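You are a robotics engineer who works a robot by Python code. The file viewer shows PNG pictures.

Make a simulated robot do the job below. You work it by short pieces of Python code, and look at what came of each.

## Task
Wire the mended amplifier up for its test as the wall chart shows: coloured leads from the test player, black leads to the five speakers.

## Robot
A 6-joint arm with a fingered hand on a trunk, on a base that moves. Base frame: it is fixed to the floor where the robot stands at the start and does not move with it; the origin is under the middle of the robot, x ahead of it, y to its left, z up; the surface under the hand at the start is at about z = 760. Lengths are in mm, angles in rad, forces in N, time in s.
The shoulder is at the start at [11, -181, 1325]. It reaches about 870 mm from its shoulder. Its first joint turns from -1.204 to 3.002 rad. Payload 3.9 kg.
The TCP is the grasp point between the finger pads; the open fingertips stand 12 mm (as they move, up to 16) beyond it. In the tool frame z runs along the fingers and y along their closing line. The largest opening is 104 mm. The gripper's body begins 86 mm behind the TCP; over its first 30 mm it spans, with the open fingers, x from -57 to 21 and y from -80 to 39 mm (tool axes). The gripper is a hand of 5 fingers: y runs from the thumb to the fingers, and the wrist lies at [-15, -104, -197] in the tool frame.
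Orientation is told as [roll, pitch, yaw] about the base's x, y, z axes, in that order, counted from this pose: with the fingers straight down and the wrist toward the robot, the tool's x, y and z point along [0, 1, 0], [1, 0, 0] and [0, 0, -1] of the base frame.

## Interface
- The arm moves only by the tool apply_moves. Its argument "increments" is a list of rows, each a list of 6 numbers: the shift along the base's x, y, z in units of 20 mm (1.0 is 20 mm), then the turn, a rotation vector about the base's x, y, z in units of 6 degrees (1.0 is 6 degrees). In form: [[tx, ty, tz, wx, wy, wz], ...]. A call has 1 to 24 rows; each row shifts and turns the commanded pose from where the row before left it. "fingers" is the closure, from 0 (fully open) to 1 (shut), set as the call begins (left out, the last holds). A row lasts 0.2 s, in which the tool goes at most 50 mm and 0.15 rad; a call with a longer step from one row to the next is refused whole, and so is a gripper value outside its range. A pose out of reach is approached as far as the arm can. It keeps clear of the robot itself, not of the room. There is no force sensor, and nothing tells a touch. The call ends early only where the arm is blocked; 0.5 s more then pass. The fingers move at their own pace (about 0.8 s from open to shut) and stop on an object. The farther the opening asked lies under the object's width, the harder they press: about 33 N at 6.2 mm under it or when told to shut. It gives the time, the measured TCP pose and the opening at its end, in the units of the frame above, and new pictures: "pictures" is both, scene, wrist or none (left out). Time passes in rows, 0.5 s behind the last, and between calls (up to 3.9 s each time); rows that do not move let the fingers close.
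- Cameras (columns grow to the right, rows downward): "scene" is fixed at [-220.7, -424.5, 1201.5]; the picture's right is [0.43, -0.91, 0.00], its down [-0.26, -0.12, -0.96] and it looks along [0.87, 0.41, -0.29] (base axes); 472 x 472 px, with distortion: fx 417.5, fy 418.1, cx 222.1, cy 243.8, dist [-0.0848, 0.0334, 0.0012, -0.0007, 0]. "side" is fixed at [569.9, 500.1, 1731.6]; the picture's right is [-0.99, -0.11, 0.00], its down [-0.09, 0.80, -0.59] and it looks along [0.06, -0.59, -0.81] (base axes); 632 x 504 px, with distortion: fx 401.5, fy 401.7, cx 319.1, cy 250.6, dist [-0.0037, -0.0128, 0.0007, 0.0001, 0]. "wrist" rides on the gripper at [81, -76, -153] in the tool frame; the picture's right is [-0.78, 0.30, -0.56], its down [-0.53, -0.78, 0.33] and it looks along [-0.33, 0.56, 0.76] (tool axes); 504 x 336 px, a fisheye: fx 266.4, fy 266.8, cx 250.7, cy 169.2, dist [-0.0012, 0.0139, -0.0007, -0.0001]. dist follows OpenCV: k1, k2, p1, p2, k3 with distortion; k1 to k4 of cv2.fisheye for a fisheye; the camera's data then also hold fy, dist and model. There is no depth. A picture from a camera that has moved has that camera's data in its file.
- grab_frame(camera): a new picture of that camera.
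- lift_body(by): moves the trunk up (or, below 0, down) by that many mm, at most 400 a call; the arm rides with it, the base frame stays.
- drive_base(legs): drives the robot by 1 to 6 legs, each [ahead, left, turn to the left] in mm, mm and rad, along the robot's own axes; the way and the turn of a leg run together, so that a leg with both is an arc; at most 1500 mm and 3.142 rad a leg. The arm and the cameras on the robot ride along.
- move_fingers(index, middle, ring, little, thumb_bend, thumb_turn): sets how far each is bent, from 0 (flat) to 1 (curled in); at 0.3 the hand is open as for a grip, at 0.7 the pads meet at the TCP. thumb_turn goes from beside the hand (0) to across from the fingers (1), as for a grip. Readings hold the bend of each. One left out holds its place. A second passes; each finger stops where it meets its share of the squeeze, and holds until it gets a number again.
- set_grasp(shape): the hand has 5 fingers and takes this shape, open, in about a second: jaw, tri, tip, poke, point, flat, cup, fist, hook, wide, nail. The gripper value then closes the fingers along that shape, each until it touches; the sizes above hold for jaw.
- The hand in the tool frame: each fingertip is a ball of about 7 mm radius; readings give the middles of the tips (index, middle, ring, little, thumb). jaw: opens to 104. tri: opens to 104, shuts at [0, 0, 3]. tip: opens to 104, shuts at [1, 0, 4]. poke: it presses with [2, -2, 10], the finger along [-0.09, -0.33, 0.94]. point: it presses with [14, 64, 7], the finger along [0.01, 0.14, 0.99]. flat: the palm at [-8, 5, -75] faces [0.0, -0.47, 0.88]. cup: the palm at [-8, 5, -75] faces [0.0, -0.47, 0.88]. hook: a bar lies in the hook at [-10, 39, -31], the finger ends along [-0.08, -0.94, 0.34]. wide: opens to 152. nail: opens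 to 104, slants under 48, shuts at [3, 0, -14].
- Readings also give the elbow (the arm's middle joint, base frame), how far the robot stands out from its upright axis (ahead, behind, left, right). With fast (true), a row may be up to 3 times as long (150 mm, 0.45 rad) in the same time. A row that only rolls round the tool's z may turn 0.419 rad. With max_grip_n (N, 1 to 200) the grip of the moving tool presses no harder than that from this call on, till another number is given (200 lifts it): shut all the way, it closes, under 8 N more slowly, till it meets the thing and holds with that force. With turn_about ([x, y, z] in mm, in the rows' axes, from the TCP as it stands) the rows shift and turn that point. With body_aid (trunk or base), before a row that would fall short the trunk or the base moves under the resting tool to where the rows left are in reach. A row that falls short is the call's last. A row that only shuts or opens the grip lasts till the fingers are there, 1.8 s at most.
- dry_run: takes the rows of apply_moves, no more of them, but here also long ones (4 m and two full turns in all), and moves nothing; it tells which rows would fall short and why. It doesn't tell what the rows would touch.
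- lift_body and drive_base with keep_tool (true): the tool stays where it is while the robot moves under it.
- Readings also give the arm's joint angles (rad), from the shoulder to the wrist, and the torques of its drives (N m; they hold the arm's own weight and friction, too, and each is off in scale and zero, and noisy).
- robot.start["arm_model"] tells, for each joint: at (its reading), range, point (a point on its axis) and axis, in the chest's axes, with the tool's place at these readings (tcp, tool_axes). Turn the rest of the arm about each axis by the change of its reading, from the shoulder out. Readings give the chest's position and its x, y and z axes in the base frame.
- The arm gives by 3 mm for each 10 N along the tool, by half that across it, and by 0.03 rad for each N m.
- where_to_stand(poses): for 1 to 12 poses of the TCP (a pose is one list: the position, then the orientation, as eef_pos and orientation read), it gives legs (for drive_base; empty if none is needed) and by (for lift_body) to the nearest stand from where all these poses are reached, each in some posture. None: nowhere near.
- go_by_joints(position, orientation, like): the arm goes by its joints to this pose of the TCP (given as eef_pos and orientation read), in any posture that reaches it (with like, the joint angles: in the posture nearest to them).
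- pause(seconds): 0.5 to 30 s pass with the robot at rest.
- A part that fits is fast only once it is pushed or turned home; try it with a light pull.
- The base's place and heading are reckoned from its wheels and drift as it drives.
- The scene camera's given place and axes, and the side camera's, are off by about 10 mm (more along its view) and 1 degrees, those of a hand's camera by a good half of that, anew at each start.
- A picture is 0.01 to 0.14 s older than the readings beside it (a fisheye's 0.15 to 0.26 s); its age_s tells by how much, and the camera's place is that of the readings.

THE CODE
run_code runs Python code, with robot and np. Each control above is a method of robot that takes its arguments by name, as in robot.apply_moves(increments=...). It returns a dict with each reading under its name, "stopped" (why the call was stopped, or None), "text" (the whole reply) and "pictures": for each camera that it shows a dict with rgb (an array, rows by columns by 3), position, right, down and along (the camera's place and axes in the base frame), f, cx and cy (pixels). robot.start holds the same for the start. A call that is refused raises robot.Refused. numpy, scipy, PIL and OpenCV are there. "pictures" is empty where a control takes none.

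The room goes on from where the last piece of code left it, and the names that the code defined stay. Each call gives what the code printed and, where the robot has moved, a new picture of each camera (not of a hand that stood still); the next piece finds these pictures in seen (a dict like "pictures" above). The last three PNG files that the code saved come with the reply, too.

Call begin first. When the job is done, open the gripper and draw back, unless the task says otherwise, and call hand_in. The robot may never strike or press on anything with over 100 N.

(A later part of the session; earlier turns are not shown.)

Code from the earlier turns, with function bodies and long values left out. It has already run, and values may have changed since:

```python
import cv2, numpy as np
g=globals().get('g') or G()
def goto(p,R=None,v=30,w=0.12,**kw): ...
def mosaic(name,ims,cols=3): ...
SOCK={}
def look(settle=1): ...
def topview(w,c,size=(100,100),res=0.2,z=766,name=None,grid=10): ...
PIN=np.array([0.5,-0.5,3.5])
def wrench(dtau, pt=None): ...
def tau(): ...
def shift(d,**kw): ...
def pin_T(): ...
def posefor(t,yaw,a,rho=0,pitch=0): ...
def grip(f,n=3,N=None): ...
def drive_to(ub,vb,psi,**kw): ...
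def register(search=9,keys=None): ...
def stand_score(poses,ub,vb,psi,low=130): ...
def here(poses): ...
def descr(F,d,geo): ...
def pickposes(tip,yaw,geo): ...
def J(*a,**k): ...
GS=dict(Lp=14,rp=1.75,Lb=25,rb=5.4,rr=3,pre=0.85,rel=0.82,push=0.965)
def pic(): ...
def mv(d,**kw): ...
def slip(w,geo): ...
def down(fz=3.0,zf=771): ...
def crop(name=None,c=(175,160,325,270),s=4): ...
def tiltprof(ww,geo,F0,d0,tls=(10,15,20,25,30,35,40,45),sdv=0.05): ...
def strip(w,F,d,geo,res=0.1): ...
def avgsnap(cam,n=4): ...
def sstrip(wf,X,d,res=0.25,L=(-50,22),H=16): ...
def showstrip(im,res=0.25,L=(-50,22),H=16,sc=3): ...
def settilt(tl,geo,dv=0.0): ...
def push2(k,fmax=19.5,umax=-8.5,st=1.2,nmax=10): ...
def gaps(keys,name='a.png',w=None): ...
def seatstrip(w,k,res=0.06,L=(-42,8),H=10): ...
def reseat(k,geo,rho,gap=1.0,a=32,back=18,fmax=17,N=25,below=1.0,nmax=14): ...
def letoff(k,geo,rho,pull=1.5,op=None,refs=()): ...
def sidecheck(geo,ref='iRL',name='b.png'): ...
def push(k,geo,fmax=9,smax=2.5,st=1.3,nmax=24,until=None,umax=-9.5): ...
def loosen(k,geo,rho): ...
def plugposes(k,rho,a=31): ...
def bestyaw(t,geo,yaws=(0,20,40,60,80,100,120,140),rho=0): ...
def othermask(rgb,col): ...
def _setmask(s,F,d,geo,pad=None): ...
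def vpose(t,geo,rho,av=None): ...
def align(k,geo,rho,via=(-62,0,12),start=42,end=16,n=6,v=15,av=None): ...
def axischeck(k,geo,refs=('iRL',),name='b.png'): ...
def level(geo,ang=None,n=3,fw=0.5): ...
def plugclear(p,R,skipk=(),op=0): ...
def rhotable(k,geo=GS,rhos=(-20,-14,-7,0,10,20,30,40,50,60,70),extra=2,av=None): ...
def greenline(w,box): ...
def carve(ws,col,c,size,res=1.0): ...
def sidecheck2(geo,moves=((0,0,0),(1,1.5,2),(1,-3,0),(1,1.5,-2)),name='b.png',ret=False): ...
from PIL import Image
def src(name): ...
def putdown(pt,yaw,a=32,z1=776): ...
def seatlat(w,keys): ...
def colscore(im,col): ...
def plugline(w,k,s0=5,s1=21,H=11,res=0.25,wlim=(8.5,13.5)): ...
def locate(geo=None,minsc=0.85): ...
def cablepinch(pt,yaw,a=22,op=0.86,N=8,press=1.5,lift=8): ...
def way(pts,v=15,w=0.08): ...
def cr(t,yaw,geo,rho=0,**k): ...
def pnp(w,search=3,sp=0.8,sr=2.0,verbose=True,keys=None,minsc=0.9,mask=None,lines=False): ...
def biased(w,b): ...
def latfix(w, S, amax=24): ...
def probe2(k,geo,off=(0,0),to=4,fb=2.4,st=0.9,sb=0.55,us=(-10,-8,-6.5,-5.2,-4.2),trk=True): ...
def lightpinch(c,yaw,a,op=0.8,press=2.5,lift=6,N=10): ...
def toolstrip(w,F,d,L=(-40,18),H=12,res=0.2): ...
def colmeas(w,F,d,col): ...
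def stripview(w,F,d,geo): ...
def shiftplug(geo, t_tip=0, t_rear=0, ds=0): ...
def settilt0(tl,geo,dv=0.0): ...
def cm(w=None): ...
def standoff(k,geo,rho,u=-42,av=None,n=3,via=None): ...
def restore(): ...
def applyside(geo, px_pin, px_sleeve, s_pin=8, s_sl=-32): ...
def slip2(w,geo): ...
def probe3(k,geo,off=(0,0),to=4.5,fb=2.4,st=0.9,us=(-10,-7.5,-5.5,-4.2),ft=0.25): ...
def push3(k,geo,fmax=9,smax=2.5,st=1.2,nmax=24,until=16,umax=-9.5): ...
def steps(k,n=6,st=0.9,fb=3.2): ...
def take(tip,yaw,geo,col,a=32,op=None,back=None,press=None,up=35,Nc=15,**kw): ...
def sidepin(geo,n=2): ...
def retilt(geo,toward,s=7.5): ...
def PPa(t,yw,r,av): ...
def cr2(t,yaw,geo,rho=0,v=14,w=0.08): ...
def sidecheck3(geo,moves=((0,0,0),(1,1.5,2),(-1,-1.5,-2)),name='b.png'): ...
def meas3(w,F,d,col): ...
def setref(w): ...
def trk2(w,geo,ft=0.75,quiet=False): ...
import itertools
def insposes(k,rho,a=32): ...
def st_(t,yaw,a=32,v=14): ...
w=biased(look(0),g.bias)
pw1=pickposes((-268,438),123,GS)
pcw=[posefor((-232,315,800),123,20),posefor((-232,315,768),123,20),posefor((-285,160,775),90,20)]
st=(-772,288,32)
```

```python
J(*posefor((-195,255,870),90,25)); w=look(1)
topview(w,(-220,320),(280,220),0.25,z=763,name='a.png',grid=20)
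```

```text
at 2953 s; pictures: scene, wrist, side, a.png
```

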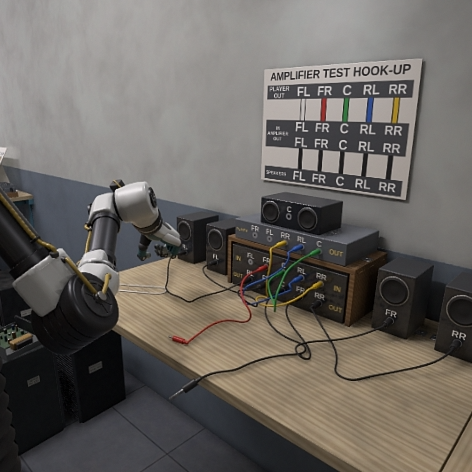

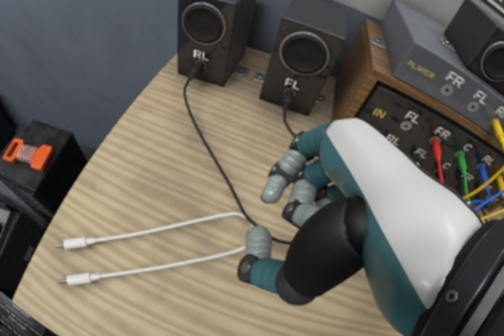

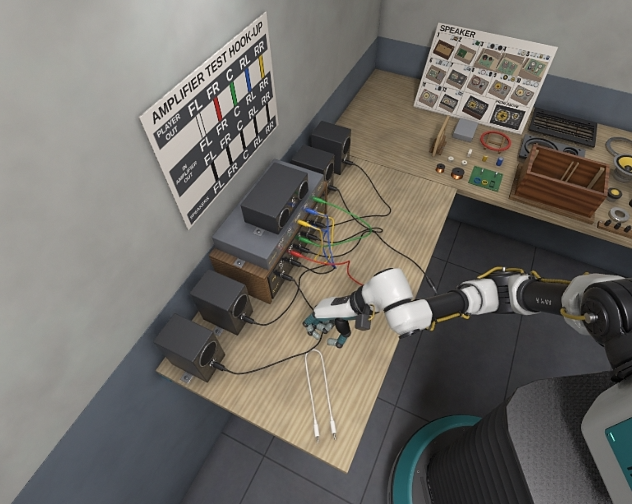

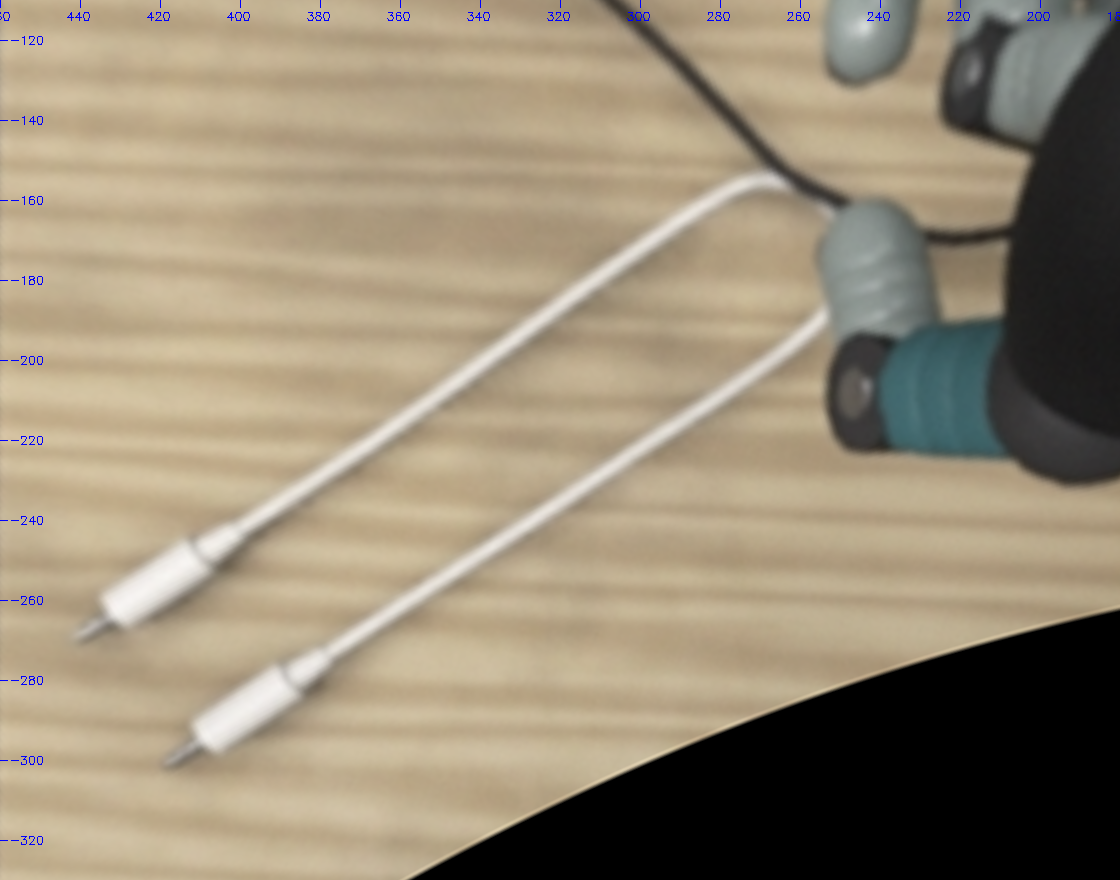

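```python
wps=[((-262,305,774),112),((-280,255,774),98),((-284,195,774),88)]
print(here([posefor((-240,329,790),124,20)]+[posefor(t,y,20) for t,y in wps]))
J(*posefor((-236,322,825),124,20),fingers=0.86)
cablepinch((-240,329),124,a=20)
```

```text
[0.38, 0.3, 0.29, 0.31]
down at 7.4 [-1.4 -1.5  3.3]
opening 0.1 [-240.7  329.2  775.2]
at 2967 s; pictures: scene, wrist, side, a.png
```

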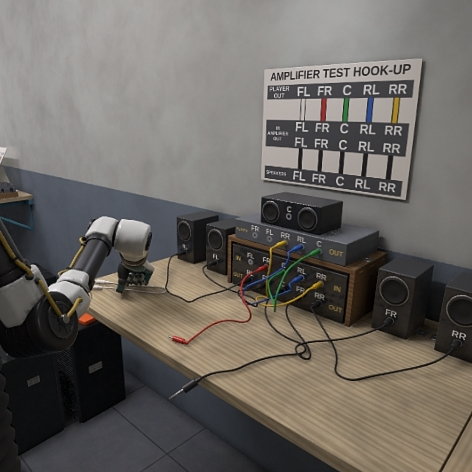

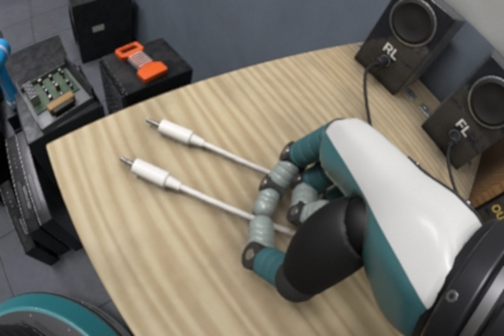

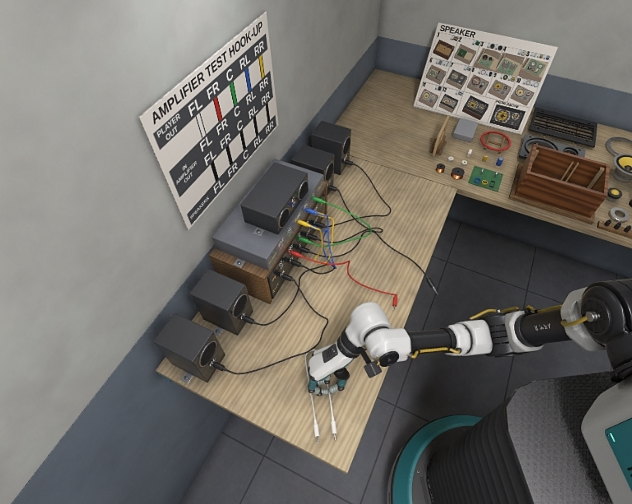

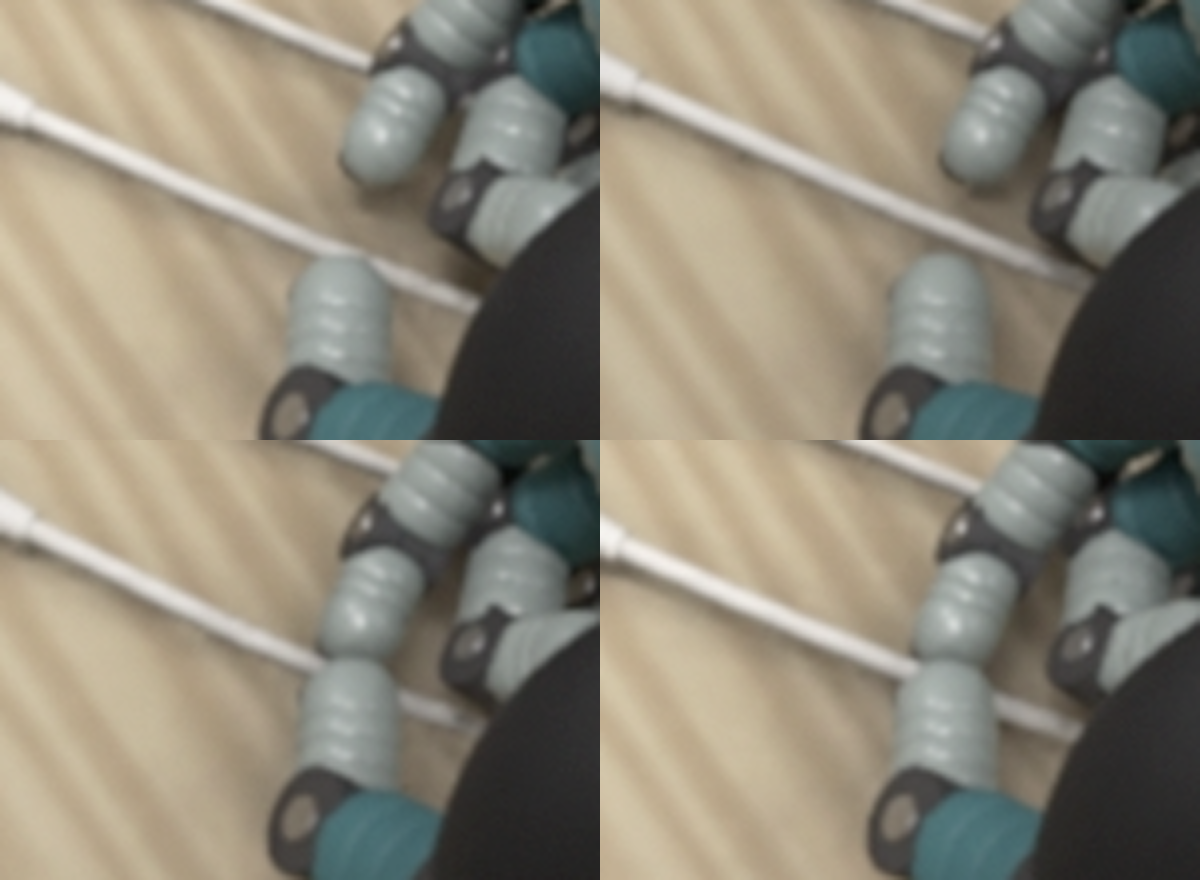

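```python
ims=[]
for t,y in wps:
    goto(*posefor((t[0],t[1],778),y,20),v=10,w=0.06); ims.append(look(0)['rgb'])
mosaic('a.png',ims,2)
```

```text
at 2975 s; pictures: scene, wrist, side, a.png
```

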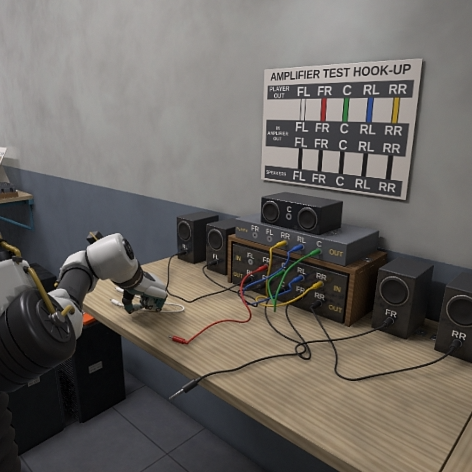

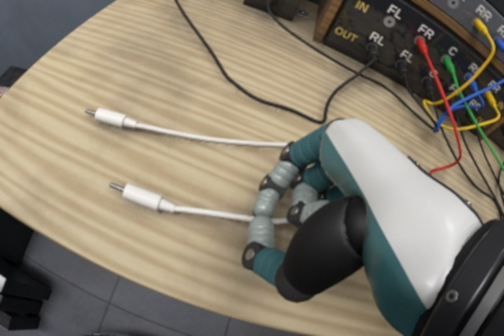

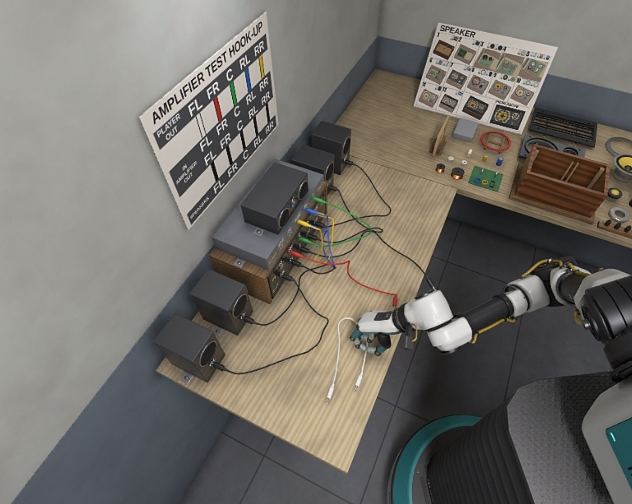

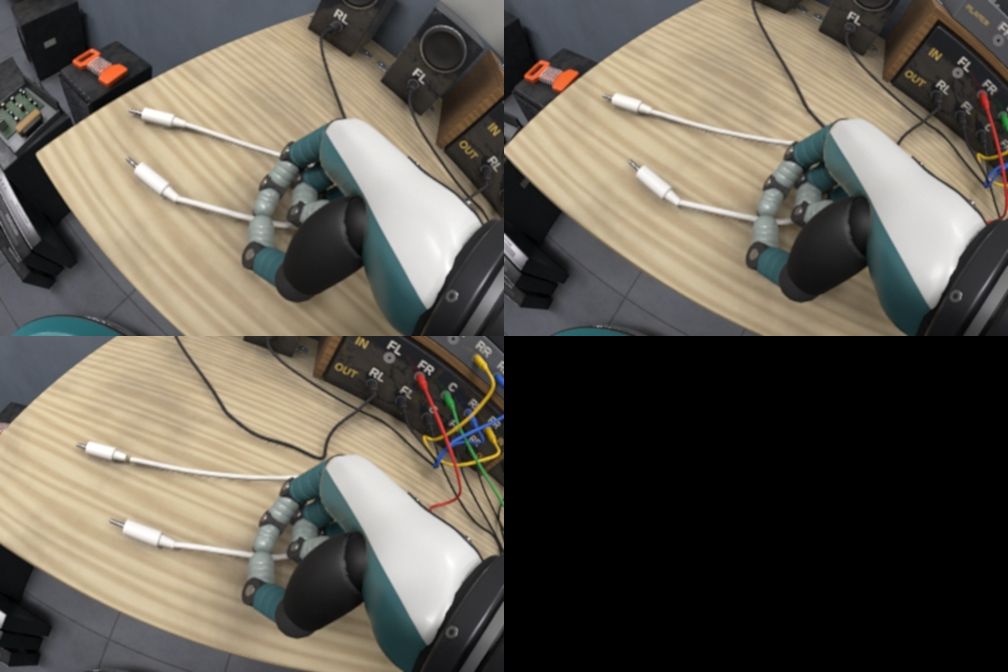

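```python
goto(*posefor((-284,195,768.5),88,20),v=5); grip(0.81,4,8); shift((0,0,60),n=5)
goto(*posefor((-262,245,835),88,28),v=15); w=look(1)
topview(w,(-265,290),(220,170),0.22,z=765,name='a.png',grid=20)
for n in ['meas3','colmeas','toolstrip','plugline']: print(src(n))
```

```text
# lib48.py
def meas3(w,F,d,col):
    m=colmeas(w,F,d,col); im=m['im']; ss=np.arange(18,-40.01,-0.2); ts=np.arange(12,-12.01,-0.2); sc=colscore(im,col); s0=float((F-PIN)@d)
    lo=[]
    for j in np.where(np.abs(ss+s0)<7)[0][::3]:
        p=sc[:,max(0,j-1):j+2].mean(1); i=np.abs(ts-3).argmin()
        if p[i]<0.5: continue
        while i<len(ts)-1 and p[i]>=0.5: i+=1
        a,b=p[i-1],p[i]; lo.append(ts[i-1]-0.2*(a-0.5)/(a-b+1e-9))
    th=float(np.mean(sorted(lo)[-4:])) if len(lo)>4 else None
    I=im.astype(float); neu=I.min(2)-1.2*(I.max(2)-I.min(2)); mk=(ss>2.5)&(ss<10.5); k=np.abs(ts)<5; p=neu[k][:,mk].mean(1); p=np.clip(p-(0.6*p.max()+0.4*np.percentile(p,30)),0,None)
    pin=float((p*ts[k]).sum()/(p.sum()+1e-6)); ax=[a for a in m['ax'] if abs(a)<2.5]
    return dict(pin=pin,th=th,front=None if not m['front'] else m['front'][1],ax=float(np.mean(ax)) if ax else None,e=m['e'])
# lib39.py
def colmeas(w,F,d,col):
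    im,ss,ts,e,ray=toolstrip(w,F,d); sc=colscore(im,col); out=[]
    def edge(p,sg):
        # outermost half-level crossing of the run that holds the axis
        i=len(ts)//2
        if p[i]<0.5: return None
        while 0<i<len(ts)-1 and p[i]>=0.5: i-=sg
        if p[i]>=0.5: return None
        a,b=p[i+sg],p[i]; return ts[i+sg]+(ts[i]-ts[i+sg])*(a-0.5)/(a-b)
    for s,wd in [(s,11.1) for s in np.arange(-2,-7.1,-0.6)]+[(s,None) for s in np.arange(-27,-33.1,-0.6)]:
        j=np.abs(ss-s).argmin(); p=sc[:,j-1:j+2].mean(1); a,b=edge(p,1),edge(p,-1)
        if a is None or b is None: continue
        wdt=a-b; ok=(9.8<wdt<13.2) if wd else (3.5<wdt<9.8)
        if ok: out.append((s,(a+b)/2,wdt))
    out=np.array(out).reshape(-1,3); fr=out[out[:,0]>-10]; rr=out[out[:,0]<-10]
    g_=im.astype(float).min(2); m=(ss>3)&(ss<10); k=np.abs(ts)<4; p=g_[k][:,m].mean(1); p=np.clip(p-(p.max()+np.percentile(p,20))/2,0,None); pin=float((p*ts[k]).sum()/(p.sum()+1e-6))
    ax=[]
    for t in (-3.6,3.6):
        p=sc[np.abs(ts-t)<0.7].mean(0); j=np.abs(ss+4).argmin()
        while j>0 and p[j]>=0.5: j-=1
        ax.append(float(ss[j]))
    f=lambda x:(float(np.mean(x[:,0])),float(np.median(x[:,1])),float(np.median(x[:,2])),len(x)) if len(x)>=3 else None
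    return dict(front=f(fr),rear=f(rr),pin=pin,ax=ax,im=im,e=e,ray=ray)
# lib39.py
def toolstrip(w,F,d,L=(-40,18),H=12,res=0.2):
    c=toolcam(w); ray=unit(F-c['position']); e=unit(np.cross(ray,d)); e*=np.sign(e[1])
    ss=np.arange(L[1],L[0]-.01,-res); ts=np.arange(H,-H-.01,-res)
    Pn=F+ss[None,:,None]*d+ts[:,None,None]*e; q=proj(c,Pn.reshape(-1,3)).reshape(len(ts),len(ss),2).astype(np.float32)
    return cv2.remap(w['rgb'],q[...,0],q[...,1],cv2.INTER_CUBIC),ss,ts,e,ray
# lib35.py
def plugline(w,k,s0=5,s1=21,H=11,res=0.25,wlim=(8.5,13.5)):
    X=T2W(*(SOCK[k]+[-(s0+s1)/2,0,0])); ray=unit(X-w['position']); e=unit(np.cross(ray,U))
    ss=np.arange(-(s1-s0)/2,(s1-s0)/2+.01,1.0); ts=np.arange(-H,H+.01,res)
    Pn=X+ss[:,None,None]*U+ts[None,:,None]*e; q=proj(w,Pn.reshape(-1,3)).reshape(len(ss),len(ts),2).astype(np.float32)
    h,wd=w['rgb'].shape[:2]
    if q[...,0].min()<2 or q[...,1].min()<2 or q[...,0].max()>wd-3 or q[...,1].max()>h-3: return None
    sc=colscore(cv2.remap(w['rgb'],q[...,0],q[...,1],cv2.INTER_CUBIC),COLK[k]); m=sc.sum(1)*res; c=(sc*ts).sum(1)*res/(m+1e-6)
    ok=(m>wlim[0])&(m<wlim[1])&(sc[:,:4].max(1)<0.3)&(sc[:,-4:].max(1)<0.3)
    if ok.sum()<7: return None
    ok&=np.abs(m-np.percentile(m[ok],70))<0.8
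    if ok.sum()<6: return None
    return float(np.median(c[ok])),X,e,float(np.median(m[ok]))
at 2981 s; pictures: scene, wrist, side, a.png
```

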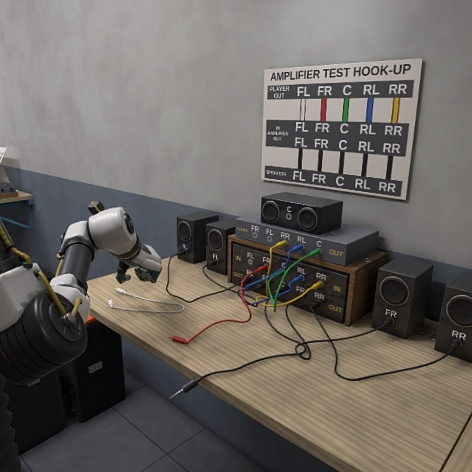

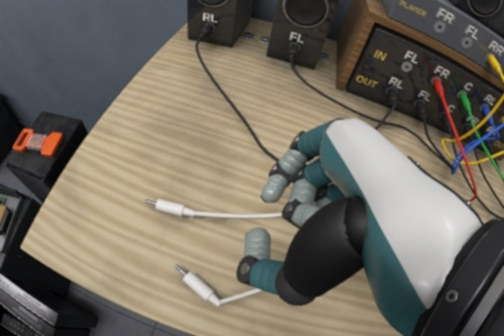

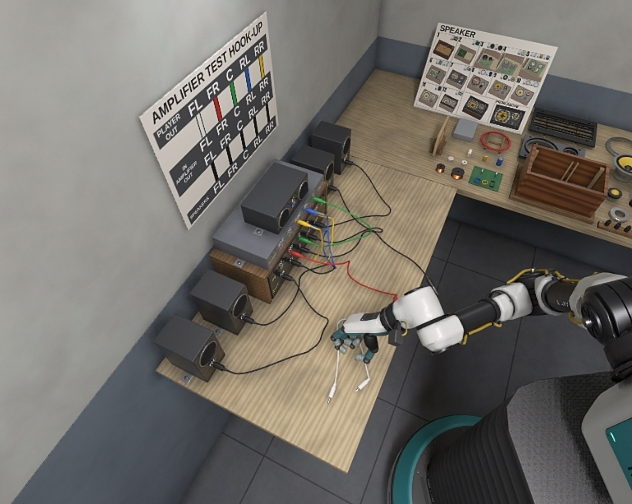

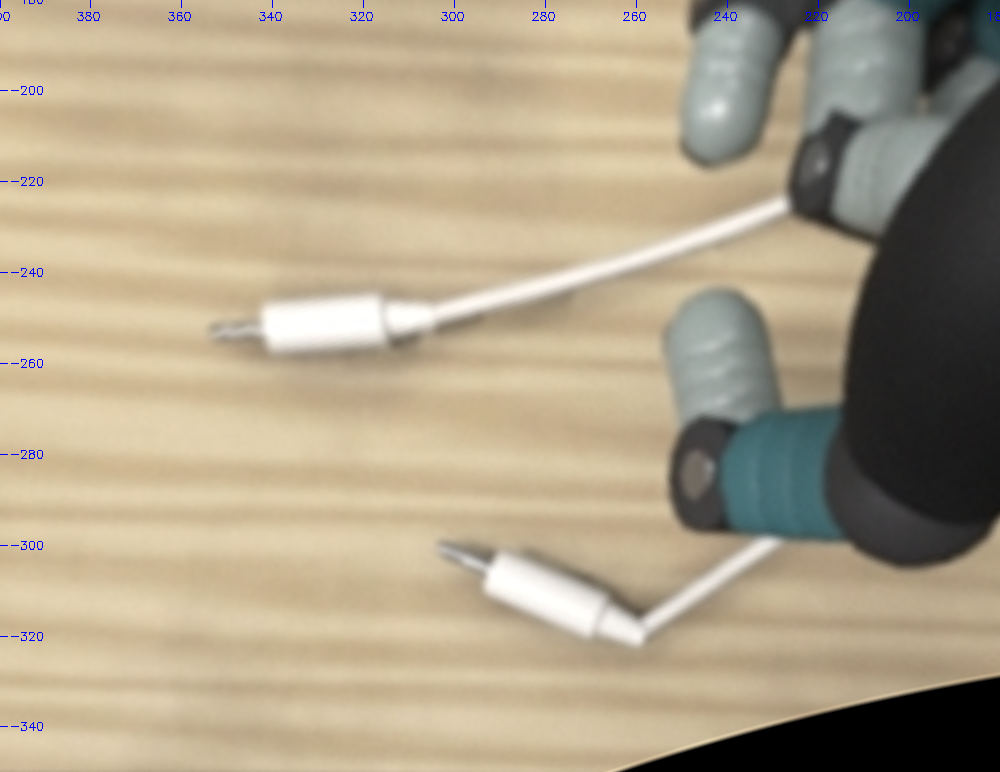

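```python
print(here(pickposes((-253.5,354),94.5,GS)))
ok=take((-253.5,354),94.5,GS,'white',a=31); print(ok)
Image.fromarray(stripview(g.w,g.F,g.d,GS)).save('b.png')
```

```text
[0.25, 0.17]
coarse 0.53 plug tip [-254.   354.4] yaw 94.7 moved [-0.5 -0.1] 0.2
plug tip [-253.6  353.9] yaw 94.3 moved [ 0.4 -0.5] -0.4
tilt 31 tips above table 6.7 rings 1 [0.4 0.4 4. ]
tips [4.2, 10.0, -15.0] [3.0, -11.1, -16.0]
table tip [31.8 -1.3  5.2] F [20.1 -1.1 -2. ] tilt 31.5 side -0.7 rms 0.80 grip at 21.1, axis below 2.9
lift  tip [31.5 -2.5  5.5] F [19.9 -2.1 -1.7] tilt 31.6 side -1.8 rms 0.74 tips [  2.6  10.7 -13.2] [  3.5 -10.3 -15.2]
opening 7.6 5.9 tip [31.6 -3.3  5.6] F [20.  -2.6 -1.6] tilt 31.5 side -2.8 rms 0.82
True
at 3000 s; pictures: scene, wrist, side, a.png, b.png
```

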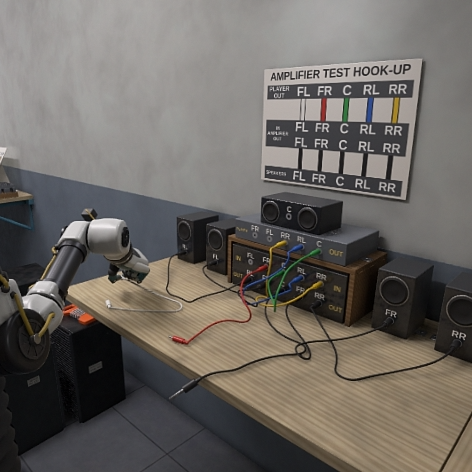

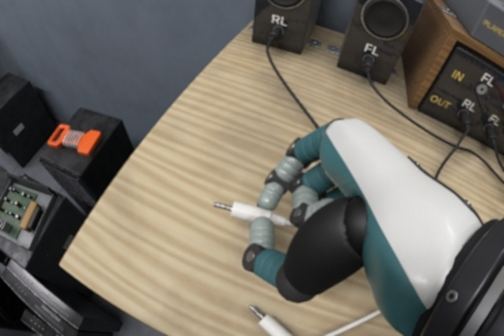

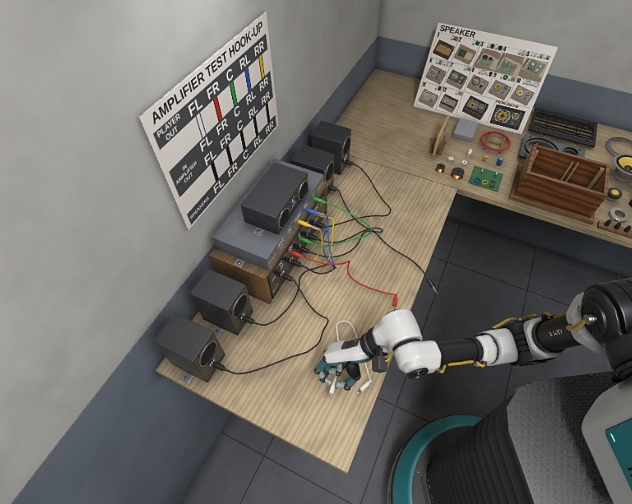

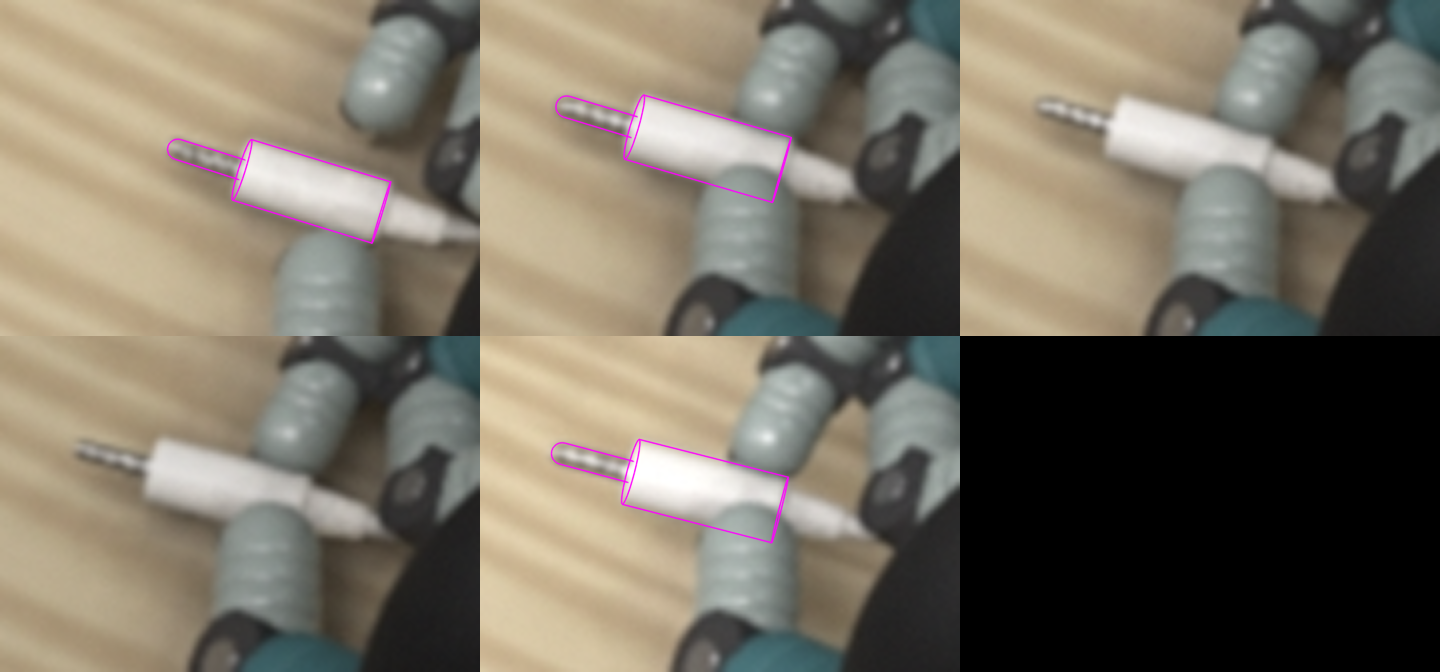

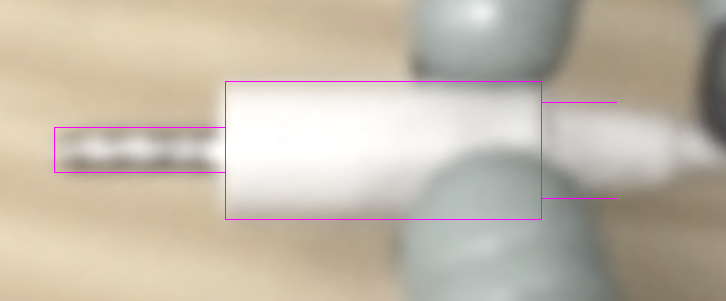

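```python
code='''
def colscore(im,col):
    I=im.astype(float)
    if col=='white':
        m=cv2.GaussianBlur(I.min(2),(0,0),1.0)
        if I.shape[:2]==(121,291):
            ss=np.arange(18,-40.01,-0.2); ts=np.arange(12,-12.01,-0.2)
            fg=np.percentile(m[(ts>-1.5)&(ts<4.5)],70,axis=0); j=np.clip(np.arange(291),np.abs(ss+4).argmin(),np.abs(ss+34).argmin()); fg=np.convolve(np.pad(fg[j],5,'edge'),np.ones(11)/11,'valid')[None,:]
        else: fg=np.percentile(m,80)
        gr=cv2.GaussianBlur(I[...,1]-I[...,0],(0,0),1.5)/(fg+1)
        x=m/fg-2.0*np.clip(gr,0,None)
        return np.clip((x-0.78)/0.3+0.5,0,1)
    s=I.sum(-1)+15; r,gg,b=[(I[...,i]+5)/s for i in range(3)]
    x={'yellow':(0.24-b)/0.10,'blue':(b-0.33)/0.14,'green':(gg-r-0.0)/0.2,'red':(r-gg-0.10)/0.28}[col]
    return np.clip((x-0.15)/0.7,0,1)
'''
open('lib49.py','w').write(code); exec(code)
def scview(w):
    im,ss,ts,e,rv=toolstrip(w,g.F,g.d); sc=colscore(im,g.col); m=meas3(w,g.F,g.d,g.col); c=colmeas(w,g.F,g.d,g.col)
    print({k:(None if v is None else round(v,2)) for k,v in m.items() if k!='e'},c['front'],c['rear'])
    return cv2.resize(np.vstack([im,np.repeat((sc*255).astype(np.uint8)[...,None],3,2)]),None,fx=2,fy=2)
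mosaic('a.png',[scview(g.w),scview(g.wtab)],2)
```

```text
{'pin': 0.16, 'th': 0.1, 'front': None, 'ax': 0.1} None (-30.000000000000004, 0.6806847945970323, 5.173629088282845, 11)
{'pin': 2.06, 'th': 0.46, 'front': None, 'ax': 0.4} None (-30.000000000000004, 1.2467293841872746, 5.2172496772201455, 11)
at 3000 s; pictures: a.png
```

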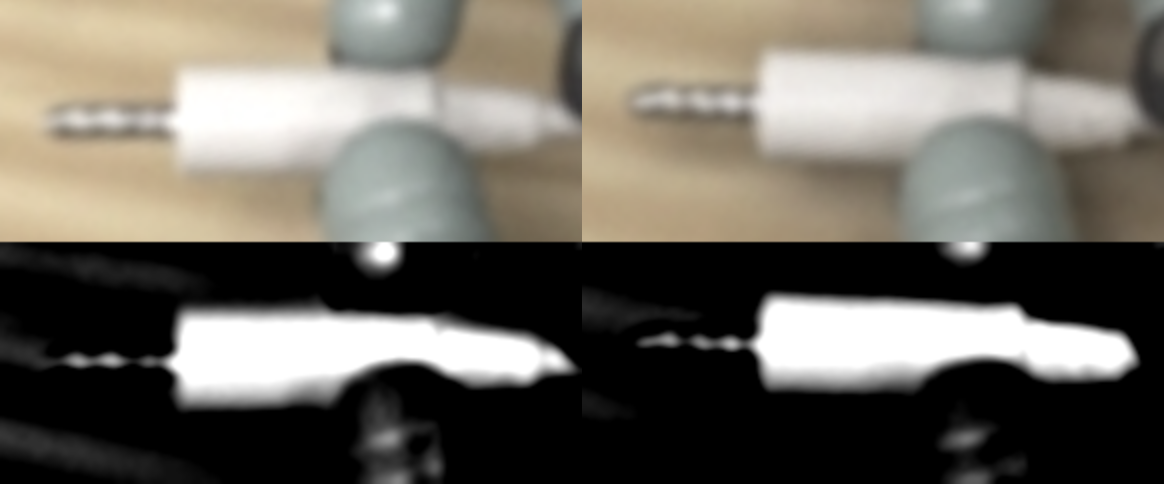

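```python
code=code.replace("if col=='white':","if col in ('white','wht'):"); open('lib49.py','w').write(code); exec(code)
g.col='wht'; setref(g.w); g.cims=[]
cr2((-215,300,830),78,GS)
cr2((-160,230,855),48,GS)
cr2((-105,170,870),22,GS,rho=10)
cr2((-72,140,885),10,GS,rho=40)
mosaic('a.png',g.cims,2)
sidecheck3(GS)
```

```text
ref {'pin': 0.16, 'th': 0.1, 'front': None, 'ax': 0.1}
  trk pinch 0.00 pin -0.07 front None rot -0.1 tip [31.6 -3.3  5.7] F [20.  -2.6 -1.5] tilt 31.8 side -2.8 rms 0.00 open 5.9
  trk pinch -0.01 pin 0.00 front None rot 0.0 tip [31.7 -3.3  5.6] F [20.  -2.6 -1.6] tilt 31.5 side -2.8 rms 0.00 open 5.9
  trk pinch -0.01 pin -0.04 front None rot -0.1 tip [31.5 -3.3  5.6] F [19.8 -2.6 -1.6] tilt 31.7 side -2.8 rms 0.00 open 5.9
  trk pinch 0.89 pin 1.34 front None rot 0.9 tip [32.4 -2.2  4.9] F [20.5 -1.6 -2. ] tilt 29.9 side -2.5 rms 0.00 open 5.9
t 3021.0 side gain 0.70 rings [3, 3, 3] tip [32.2 -2.8  4.8] F [20.4 -2.2 -2. ] tilt 30.0 side -2.5 rms 0.00 open 5.5 bias [ 1.  -0.3 -0. ]
at 3023 s; pictures: scene, wrist, side, a.png, b.png
```

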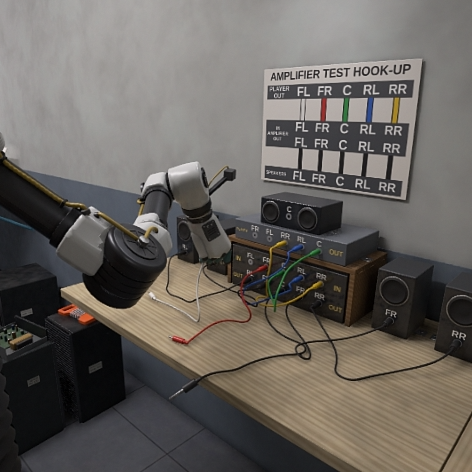

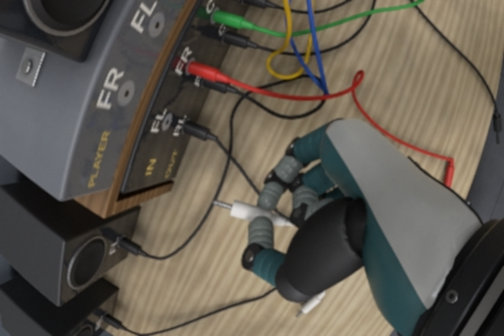

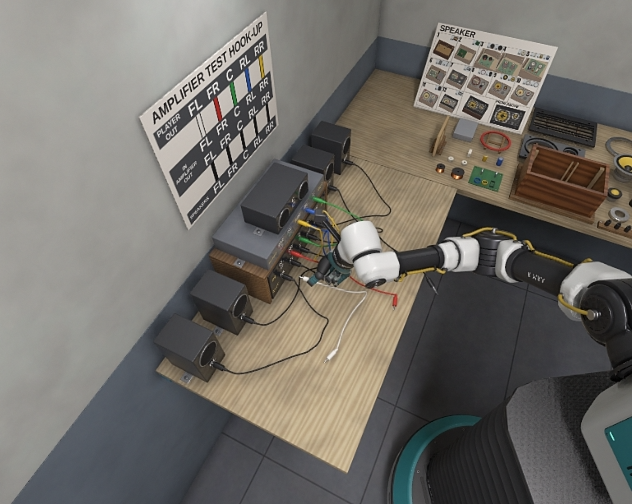

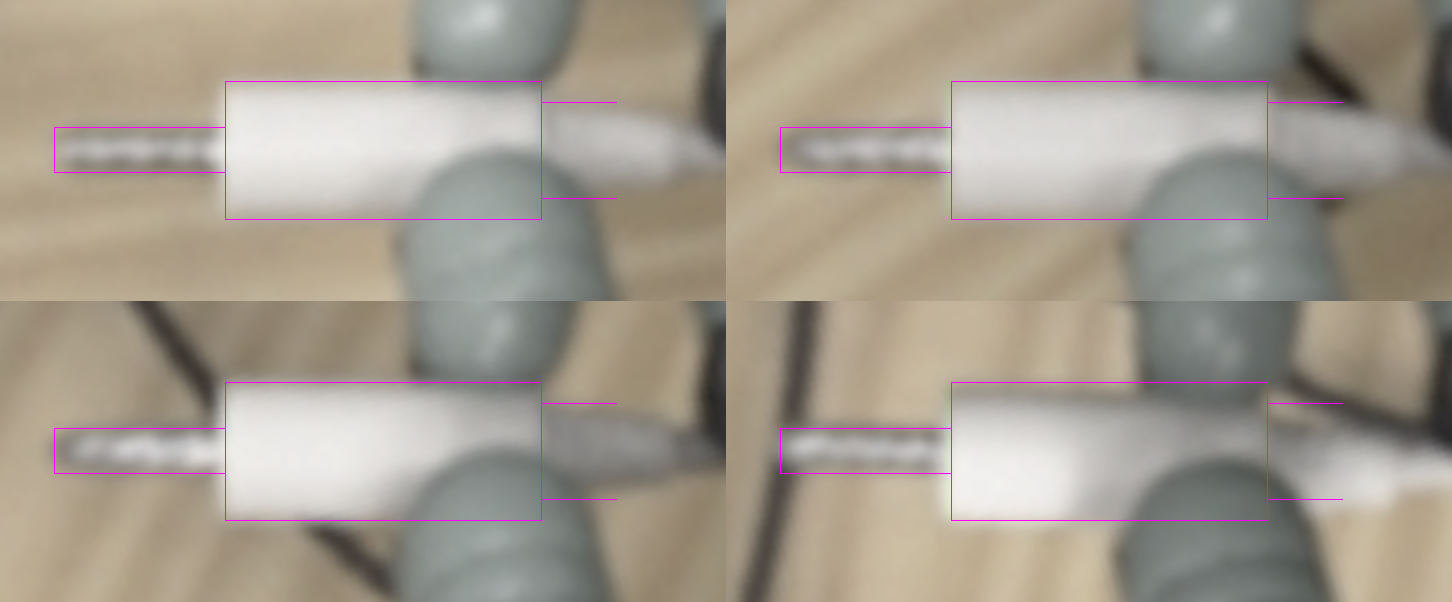

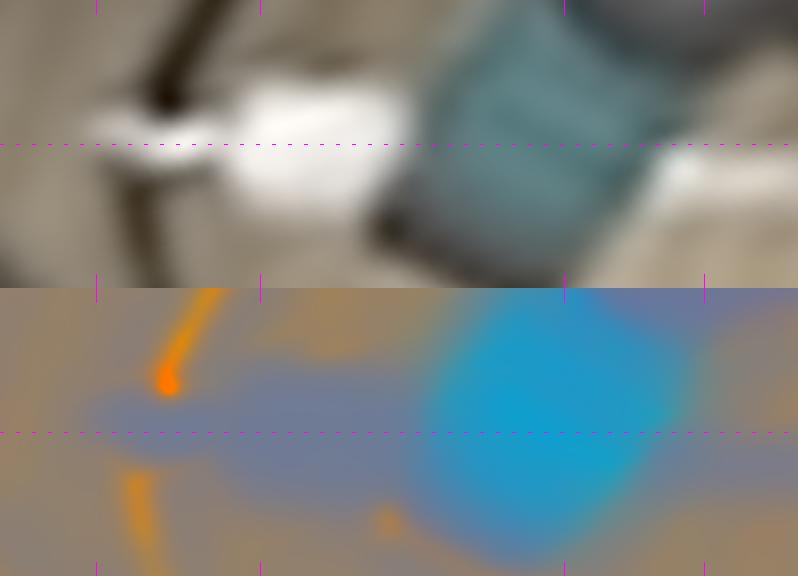

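```python
applyside(GS,4,-31,8,-35); setref(g.w); i0=stripview(g.w,g.F,g.d,GS)
mv((-18,4,0),n=3); o=sidepin(GS); im1=g.simg
mv((-2,-2,3)); o2=sidepin(GS); mosaic('b.png',[im1,g.simg],1); print(descr(g.F,g.d,GS))
mosaic('a.png',[i0,stripview(g.w,g.F,g.d,GS)],1)
```

```text
tip toward camera 1.0 dv 2.3 tip [32.5 -3.2  3.8] F [20.1 -2.1 -1.9] tilt 25.0 side -4.8 rms 0.00
ref {'pin': 0.17, 'th': 0.81, 'front': None, 'ax': 1.2}
t 3030.3 pin offset 0.92 mm, along ray 1.32 rings 3
t 3033.9 pin offset -0.12 mm, along ray -0.16 rings 3
tip [32.6 -4.   3.4] F [20.1 -2.9 -2.2] tilt 24.2 side -4.7 rms 0.00
at 3036 s; pictures: scene, wrist, side, b.png, a.png
```

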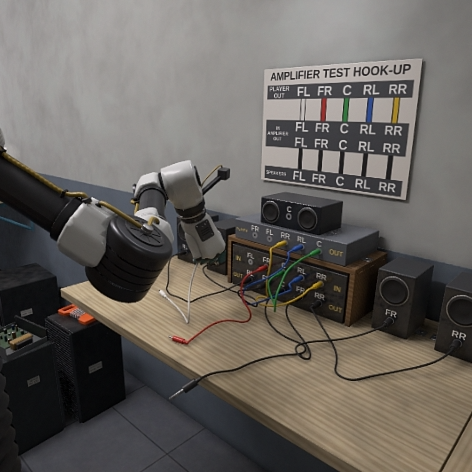

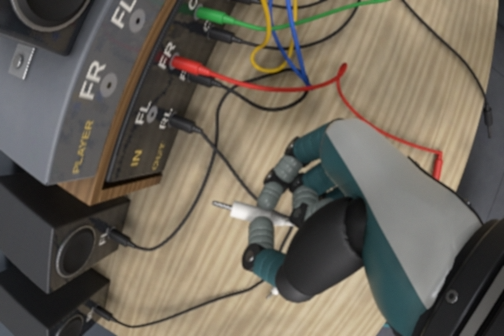

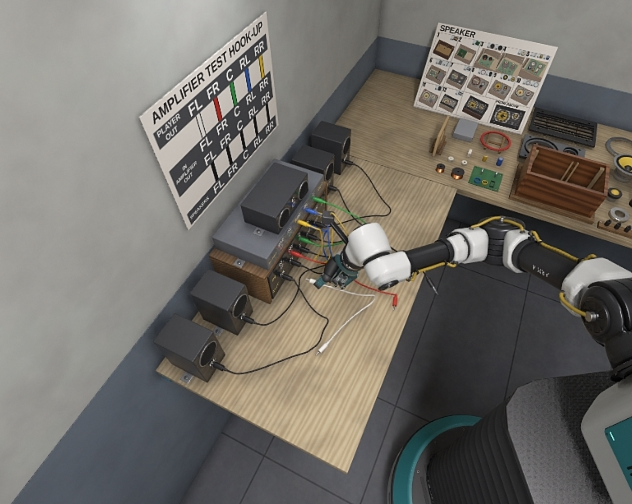

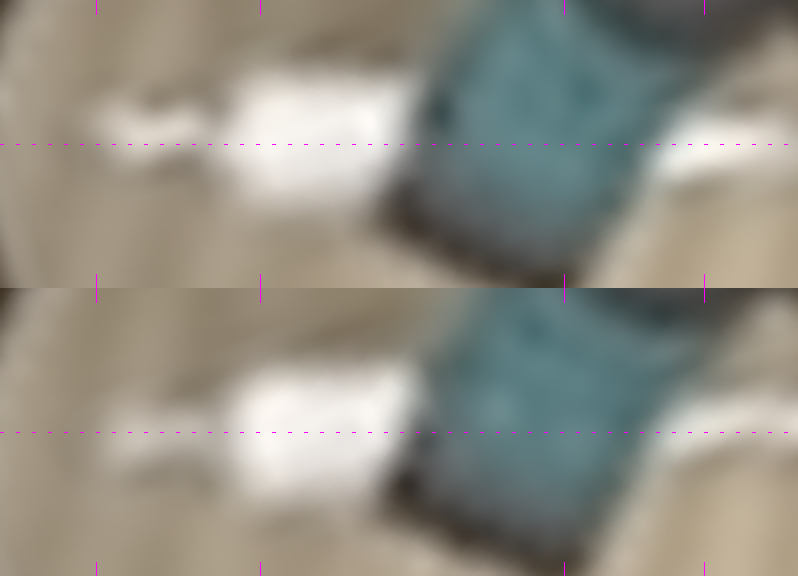

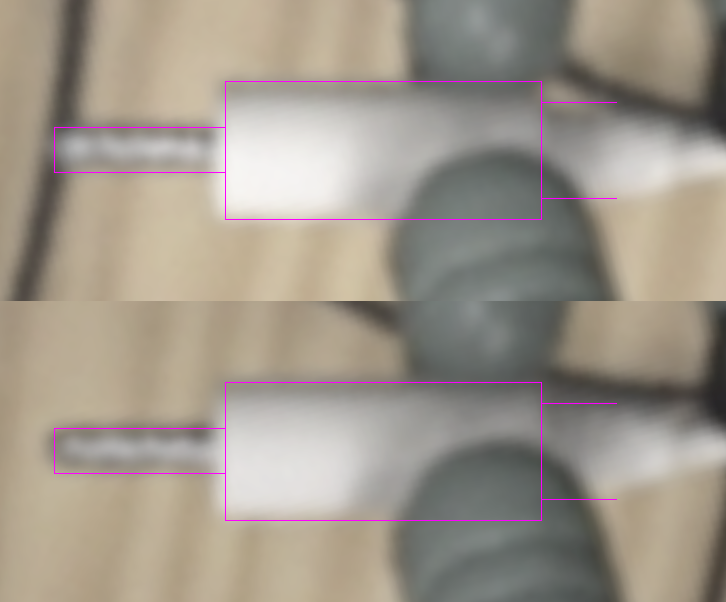

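```python
code='''
meas3_col=meas3 if 'meas3_col' not in globals() else meas3_col
def meas3(w,F,d,col):
    m=meas3_col(w,F,d,col)
    if col!='wht': return m
    im,ss,ts,e,rv=toolstrip(w,F,d); I=im.astype(float); s0=float((F-PIN)@d)
    f=cv2.GaussianBlur(np.log(I[...,0]+10)*2-np.log(I[...,1]+10),(0,0),1.5); gy=-np.gradient(f,axis=0); k=np.where((ts<3.0)&(ts>-4.5))[0]; lo=[]
    for j in np.where(np.abs(ss+s0)<6)[0][::2]:
        p=gy[k,j]; i=p.argmax(); q=np.clip(p-0.6*p[i],0,None); q[np.abs(np.arange(len(k))-i)>7]=0; lo.append((q*ts[k]).sum()/q.sum())
    lo=np.convolve(lo,np.ones(7)/7,'valid'); m['th']=float(lo.max()); m['front']=None
    gx=np.gradient(cv2.GaussianBlur(np.log(I[...,2]+10),(0,0),1.5),axis=1); kk=(np.abs(ts)>2.6)&(np.abs(ts)<4.4); p=gx[kk].mean(0); js=np.where(np.abs(ss)<3)[0]; q=np.clip(p[js]-0.6*p[js].max(),0,None)
    m['ax']=float((q*ss[js]).sum()/q.sum()); return m
'''
open('lib50.py','w').write(code); exec(code)
for w_ in [g.wtab]+[x[0] for x in g.sc]+[g.w]:
    try: print({k_:(None if v is None else round(v,2)) for k_,v in meas3(w_,g.F,g.d,'wht').items() if k_!='e'})
    except Exception as ex: print(ex)
```

```text
{'pin': 1.86, 'th': 0.94, 'front': None, 'ax': 0.6}
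{'pin': 1.31, 'th': 0.82, 'front': None, 'ax': 1.07}
{'pin': 0.75, 'th': 0.89, 'front': None, 'ax': 0.73}
{'pin': 0.74, 'th': 0.85, 'front': None, 'ax': 0.8}
{'pin': 0.18, 'th': 0.75, 'front': None, 'ax': 0.85}
at 3036 s; pictures: none, as the robot has not moved
```

```python
shiftplug(GS,0.2,0.3,0.6); setref(g.w); k='iFL'; rhotable(k,GS,rhos=(-20,-14,-10,-6,0)); rhotable(k,GS,rhos=(-20,-14,-10,-6,0),av=28)
g.cims=[]; cr2((-70,145,860),4,GS,rho=5)
rho=-9
J(*vpose(SOCK[k]+[-36,36,8],GS,rho),v=12,w=0.07); trk2(look(0),GS)
t0=tau(); goto(*vpose(SOCK[k]+[-34,12,3],GS,rho),v=8); trk2(look(0),GS); print(wrench(tau()-t0).round(1))
standoff(k,GS,rho,u=-32,n=3)
```

```text
ref {'pin': -0.03, 'th': 0.47, 'front': None, 'ax': 0.24}
iFL -20:0.11/amp16/iFR16 -14:0.16/amp16/iFR12 -10:0.19/amp16/iFR9 -6:0.22/amp17/iFR7 0:0.25/amp17/iFR3
iFL -20:0.14/amp20/iFR13 -14:0.19/amp20/iFR10 -10:0.21/amp20/iFR7 -6:0.24/amp20/iFR5 0:0.28/amp20/iFR2
  trk pinch 0.31 pin 1.85 front None rot 3.1 tip [34.4 -3.   0.4] F [21.5 -2.  -4. ] tilt 18.8 side -3.9 rms 0.00 open 6.1
  trk pinch 0.37 pin 2.25 front None rot 3.8 tip [34.4 -2.8 -0.4] F [21.4 -1.9 -4.5] tilt 17.6 side -3.7 rms 0.00 open 6.1
  trk pinch 0.34 pin 1.95 front None rot 3.3 tip [34.2 -2.9  0.2] F [21.3 -2.  -4.2] tilt 18.5 side -3.8 rms 0.00 open 6.3
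[-0.3  1.5  0.6]
  trk pinch 0.33 pin 1.96 front None rot 3.3 tip [34.2 -2.9  0.1] F [21.3 -2.  -4.2] tilt 18.5 side -3.8 rms 0.00 open 6.3
  rings 1 bias [ 1.2  0.5 -0.3] rel [-32.4  -0.1   1.9] lat (array([ 0. ,  0.3, -0.2]), ['iC', 'iFR'])
  trk pinch 0.31 pin 1.96 front None rot 3.4 tip [34.3 -2.9  0.1] F [21.3 -2.  -4.2] tilt 18.4 side -3.8 rms 0.00 open 6.4
  rings 1 bias [ 1.1 -0.5  0.4] rel [-30.9  -1.4   0. ] lat (array([ 0.  ,  0.06, -0.04]), ['iC', 'iFR'])
  trk pinch 0.35 pin 1.97 front None rot 3.3 tip [34.4 -2.9  0.2] F [21.4 -2.  -4.1] tilt 18.5 side -3.8 rms 0.00 open 6.4
  rings 1 bias [ 0.9 -0.7  0.5] rel [-28.3   0.    1.4] lat (array([-0.  ,  0.38, -0.25]), ['iC', 'iFR'])
bias [ 0.99 -0.41  0.29]
at 3049 s; pictures: scene, wrist, side, a.png
```

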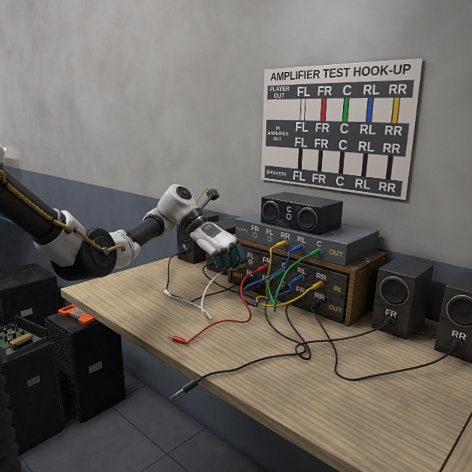

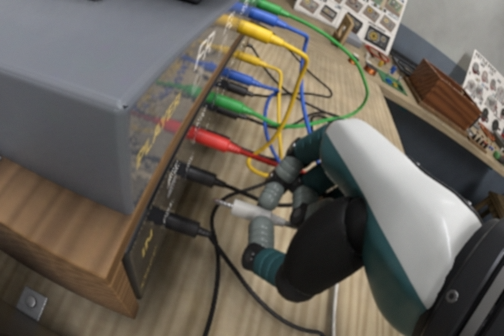

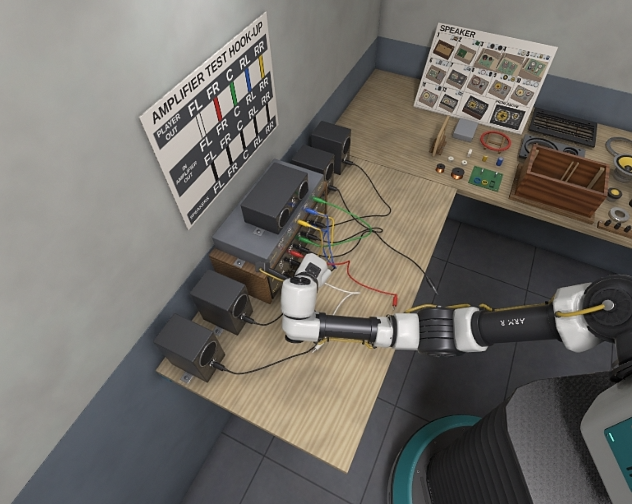

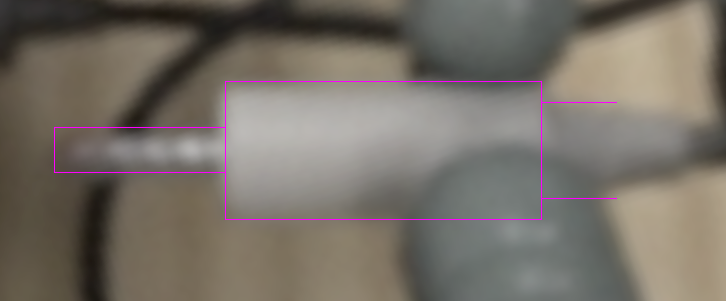

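```python
goto(*vpose(SOCK[k]+[-45,20,10],GS,rho),v=10)
g.cims=[]; cr2((-82,140,872),6,GS,rho=12); cr2((-88,140,880),8,GS,rho=32)
mosaic('a.png',g.cims,2); sidecheck3(GS)
```

```text
trk pinch -0.01 pin 0.96 front None rot 2.0 tip [33.7 -3.5  1.5] F [20.9 -2.5 -3.4] tilt 20.8 side -4.2 rms 0.00 open 6.3
  trk pinch 0.23 pin 1.39 front None rot 2.4 tip [34.3 -3.2  1.2] F [21.4 -2.2 -3.5] tilt 20.1 side -4.1 rms 0.00 open 6.2
t 3057.2 side gain 0.61 rings [2, 3, 2] tip [34.1 -3.4  1.5] F [21.3 -2.4 -3.3] tilt 20.7 side -4.2 rms 0.00 open 6.2 bias [ 0.2 -0.4  1. ]
at 3057 s; pictures: scene, wrist, side, a.png, b.png
```

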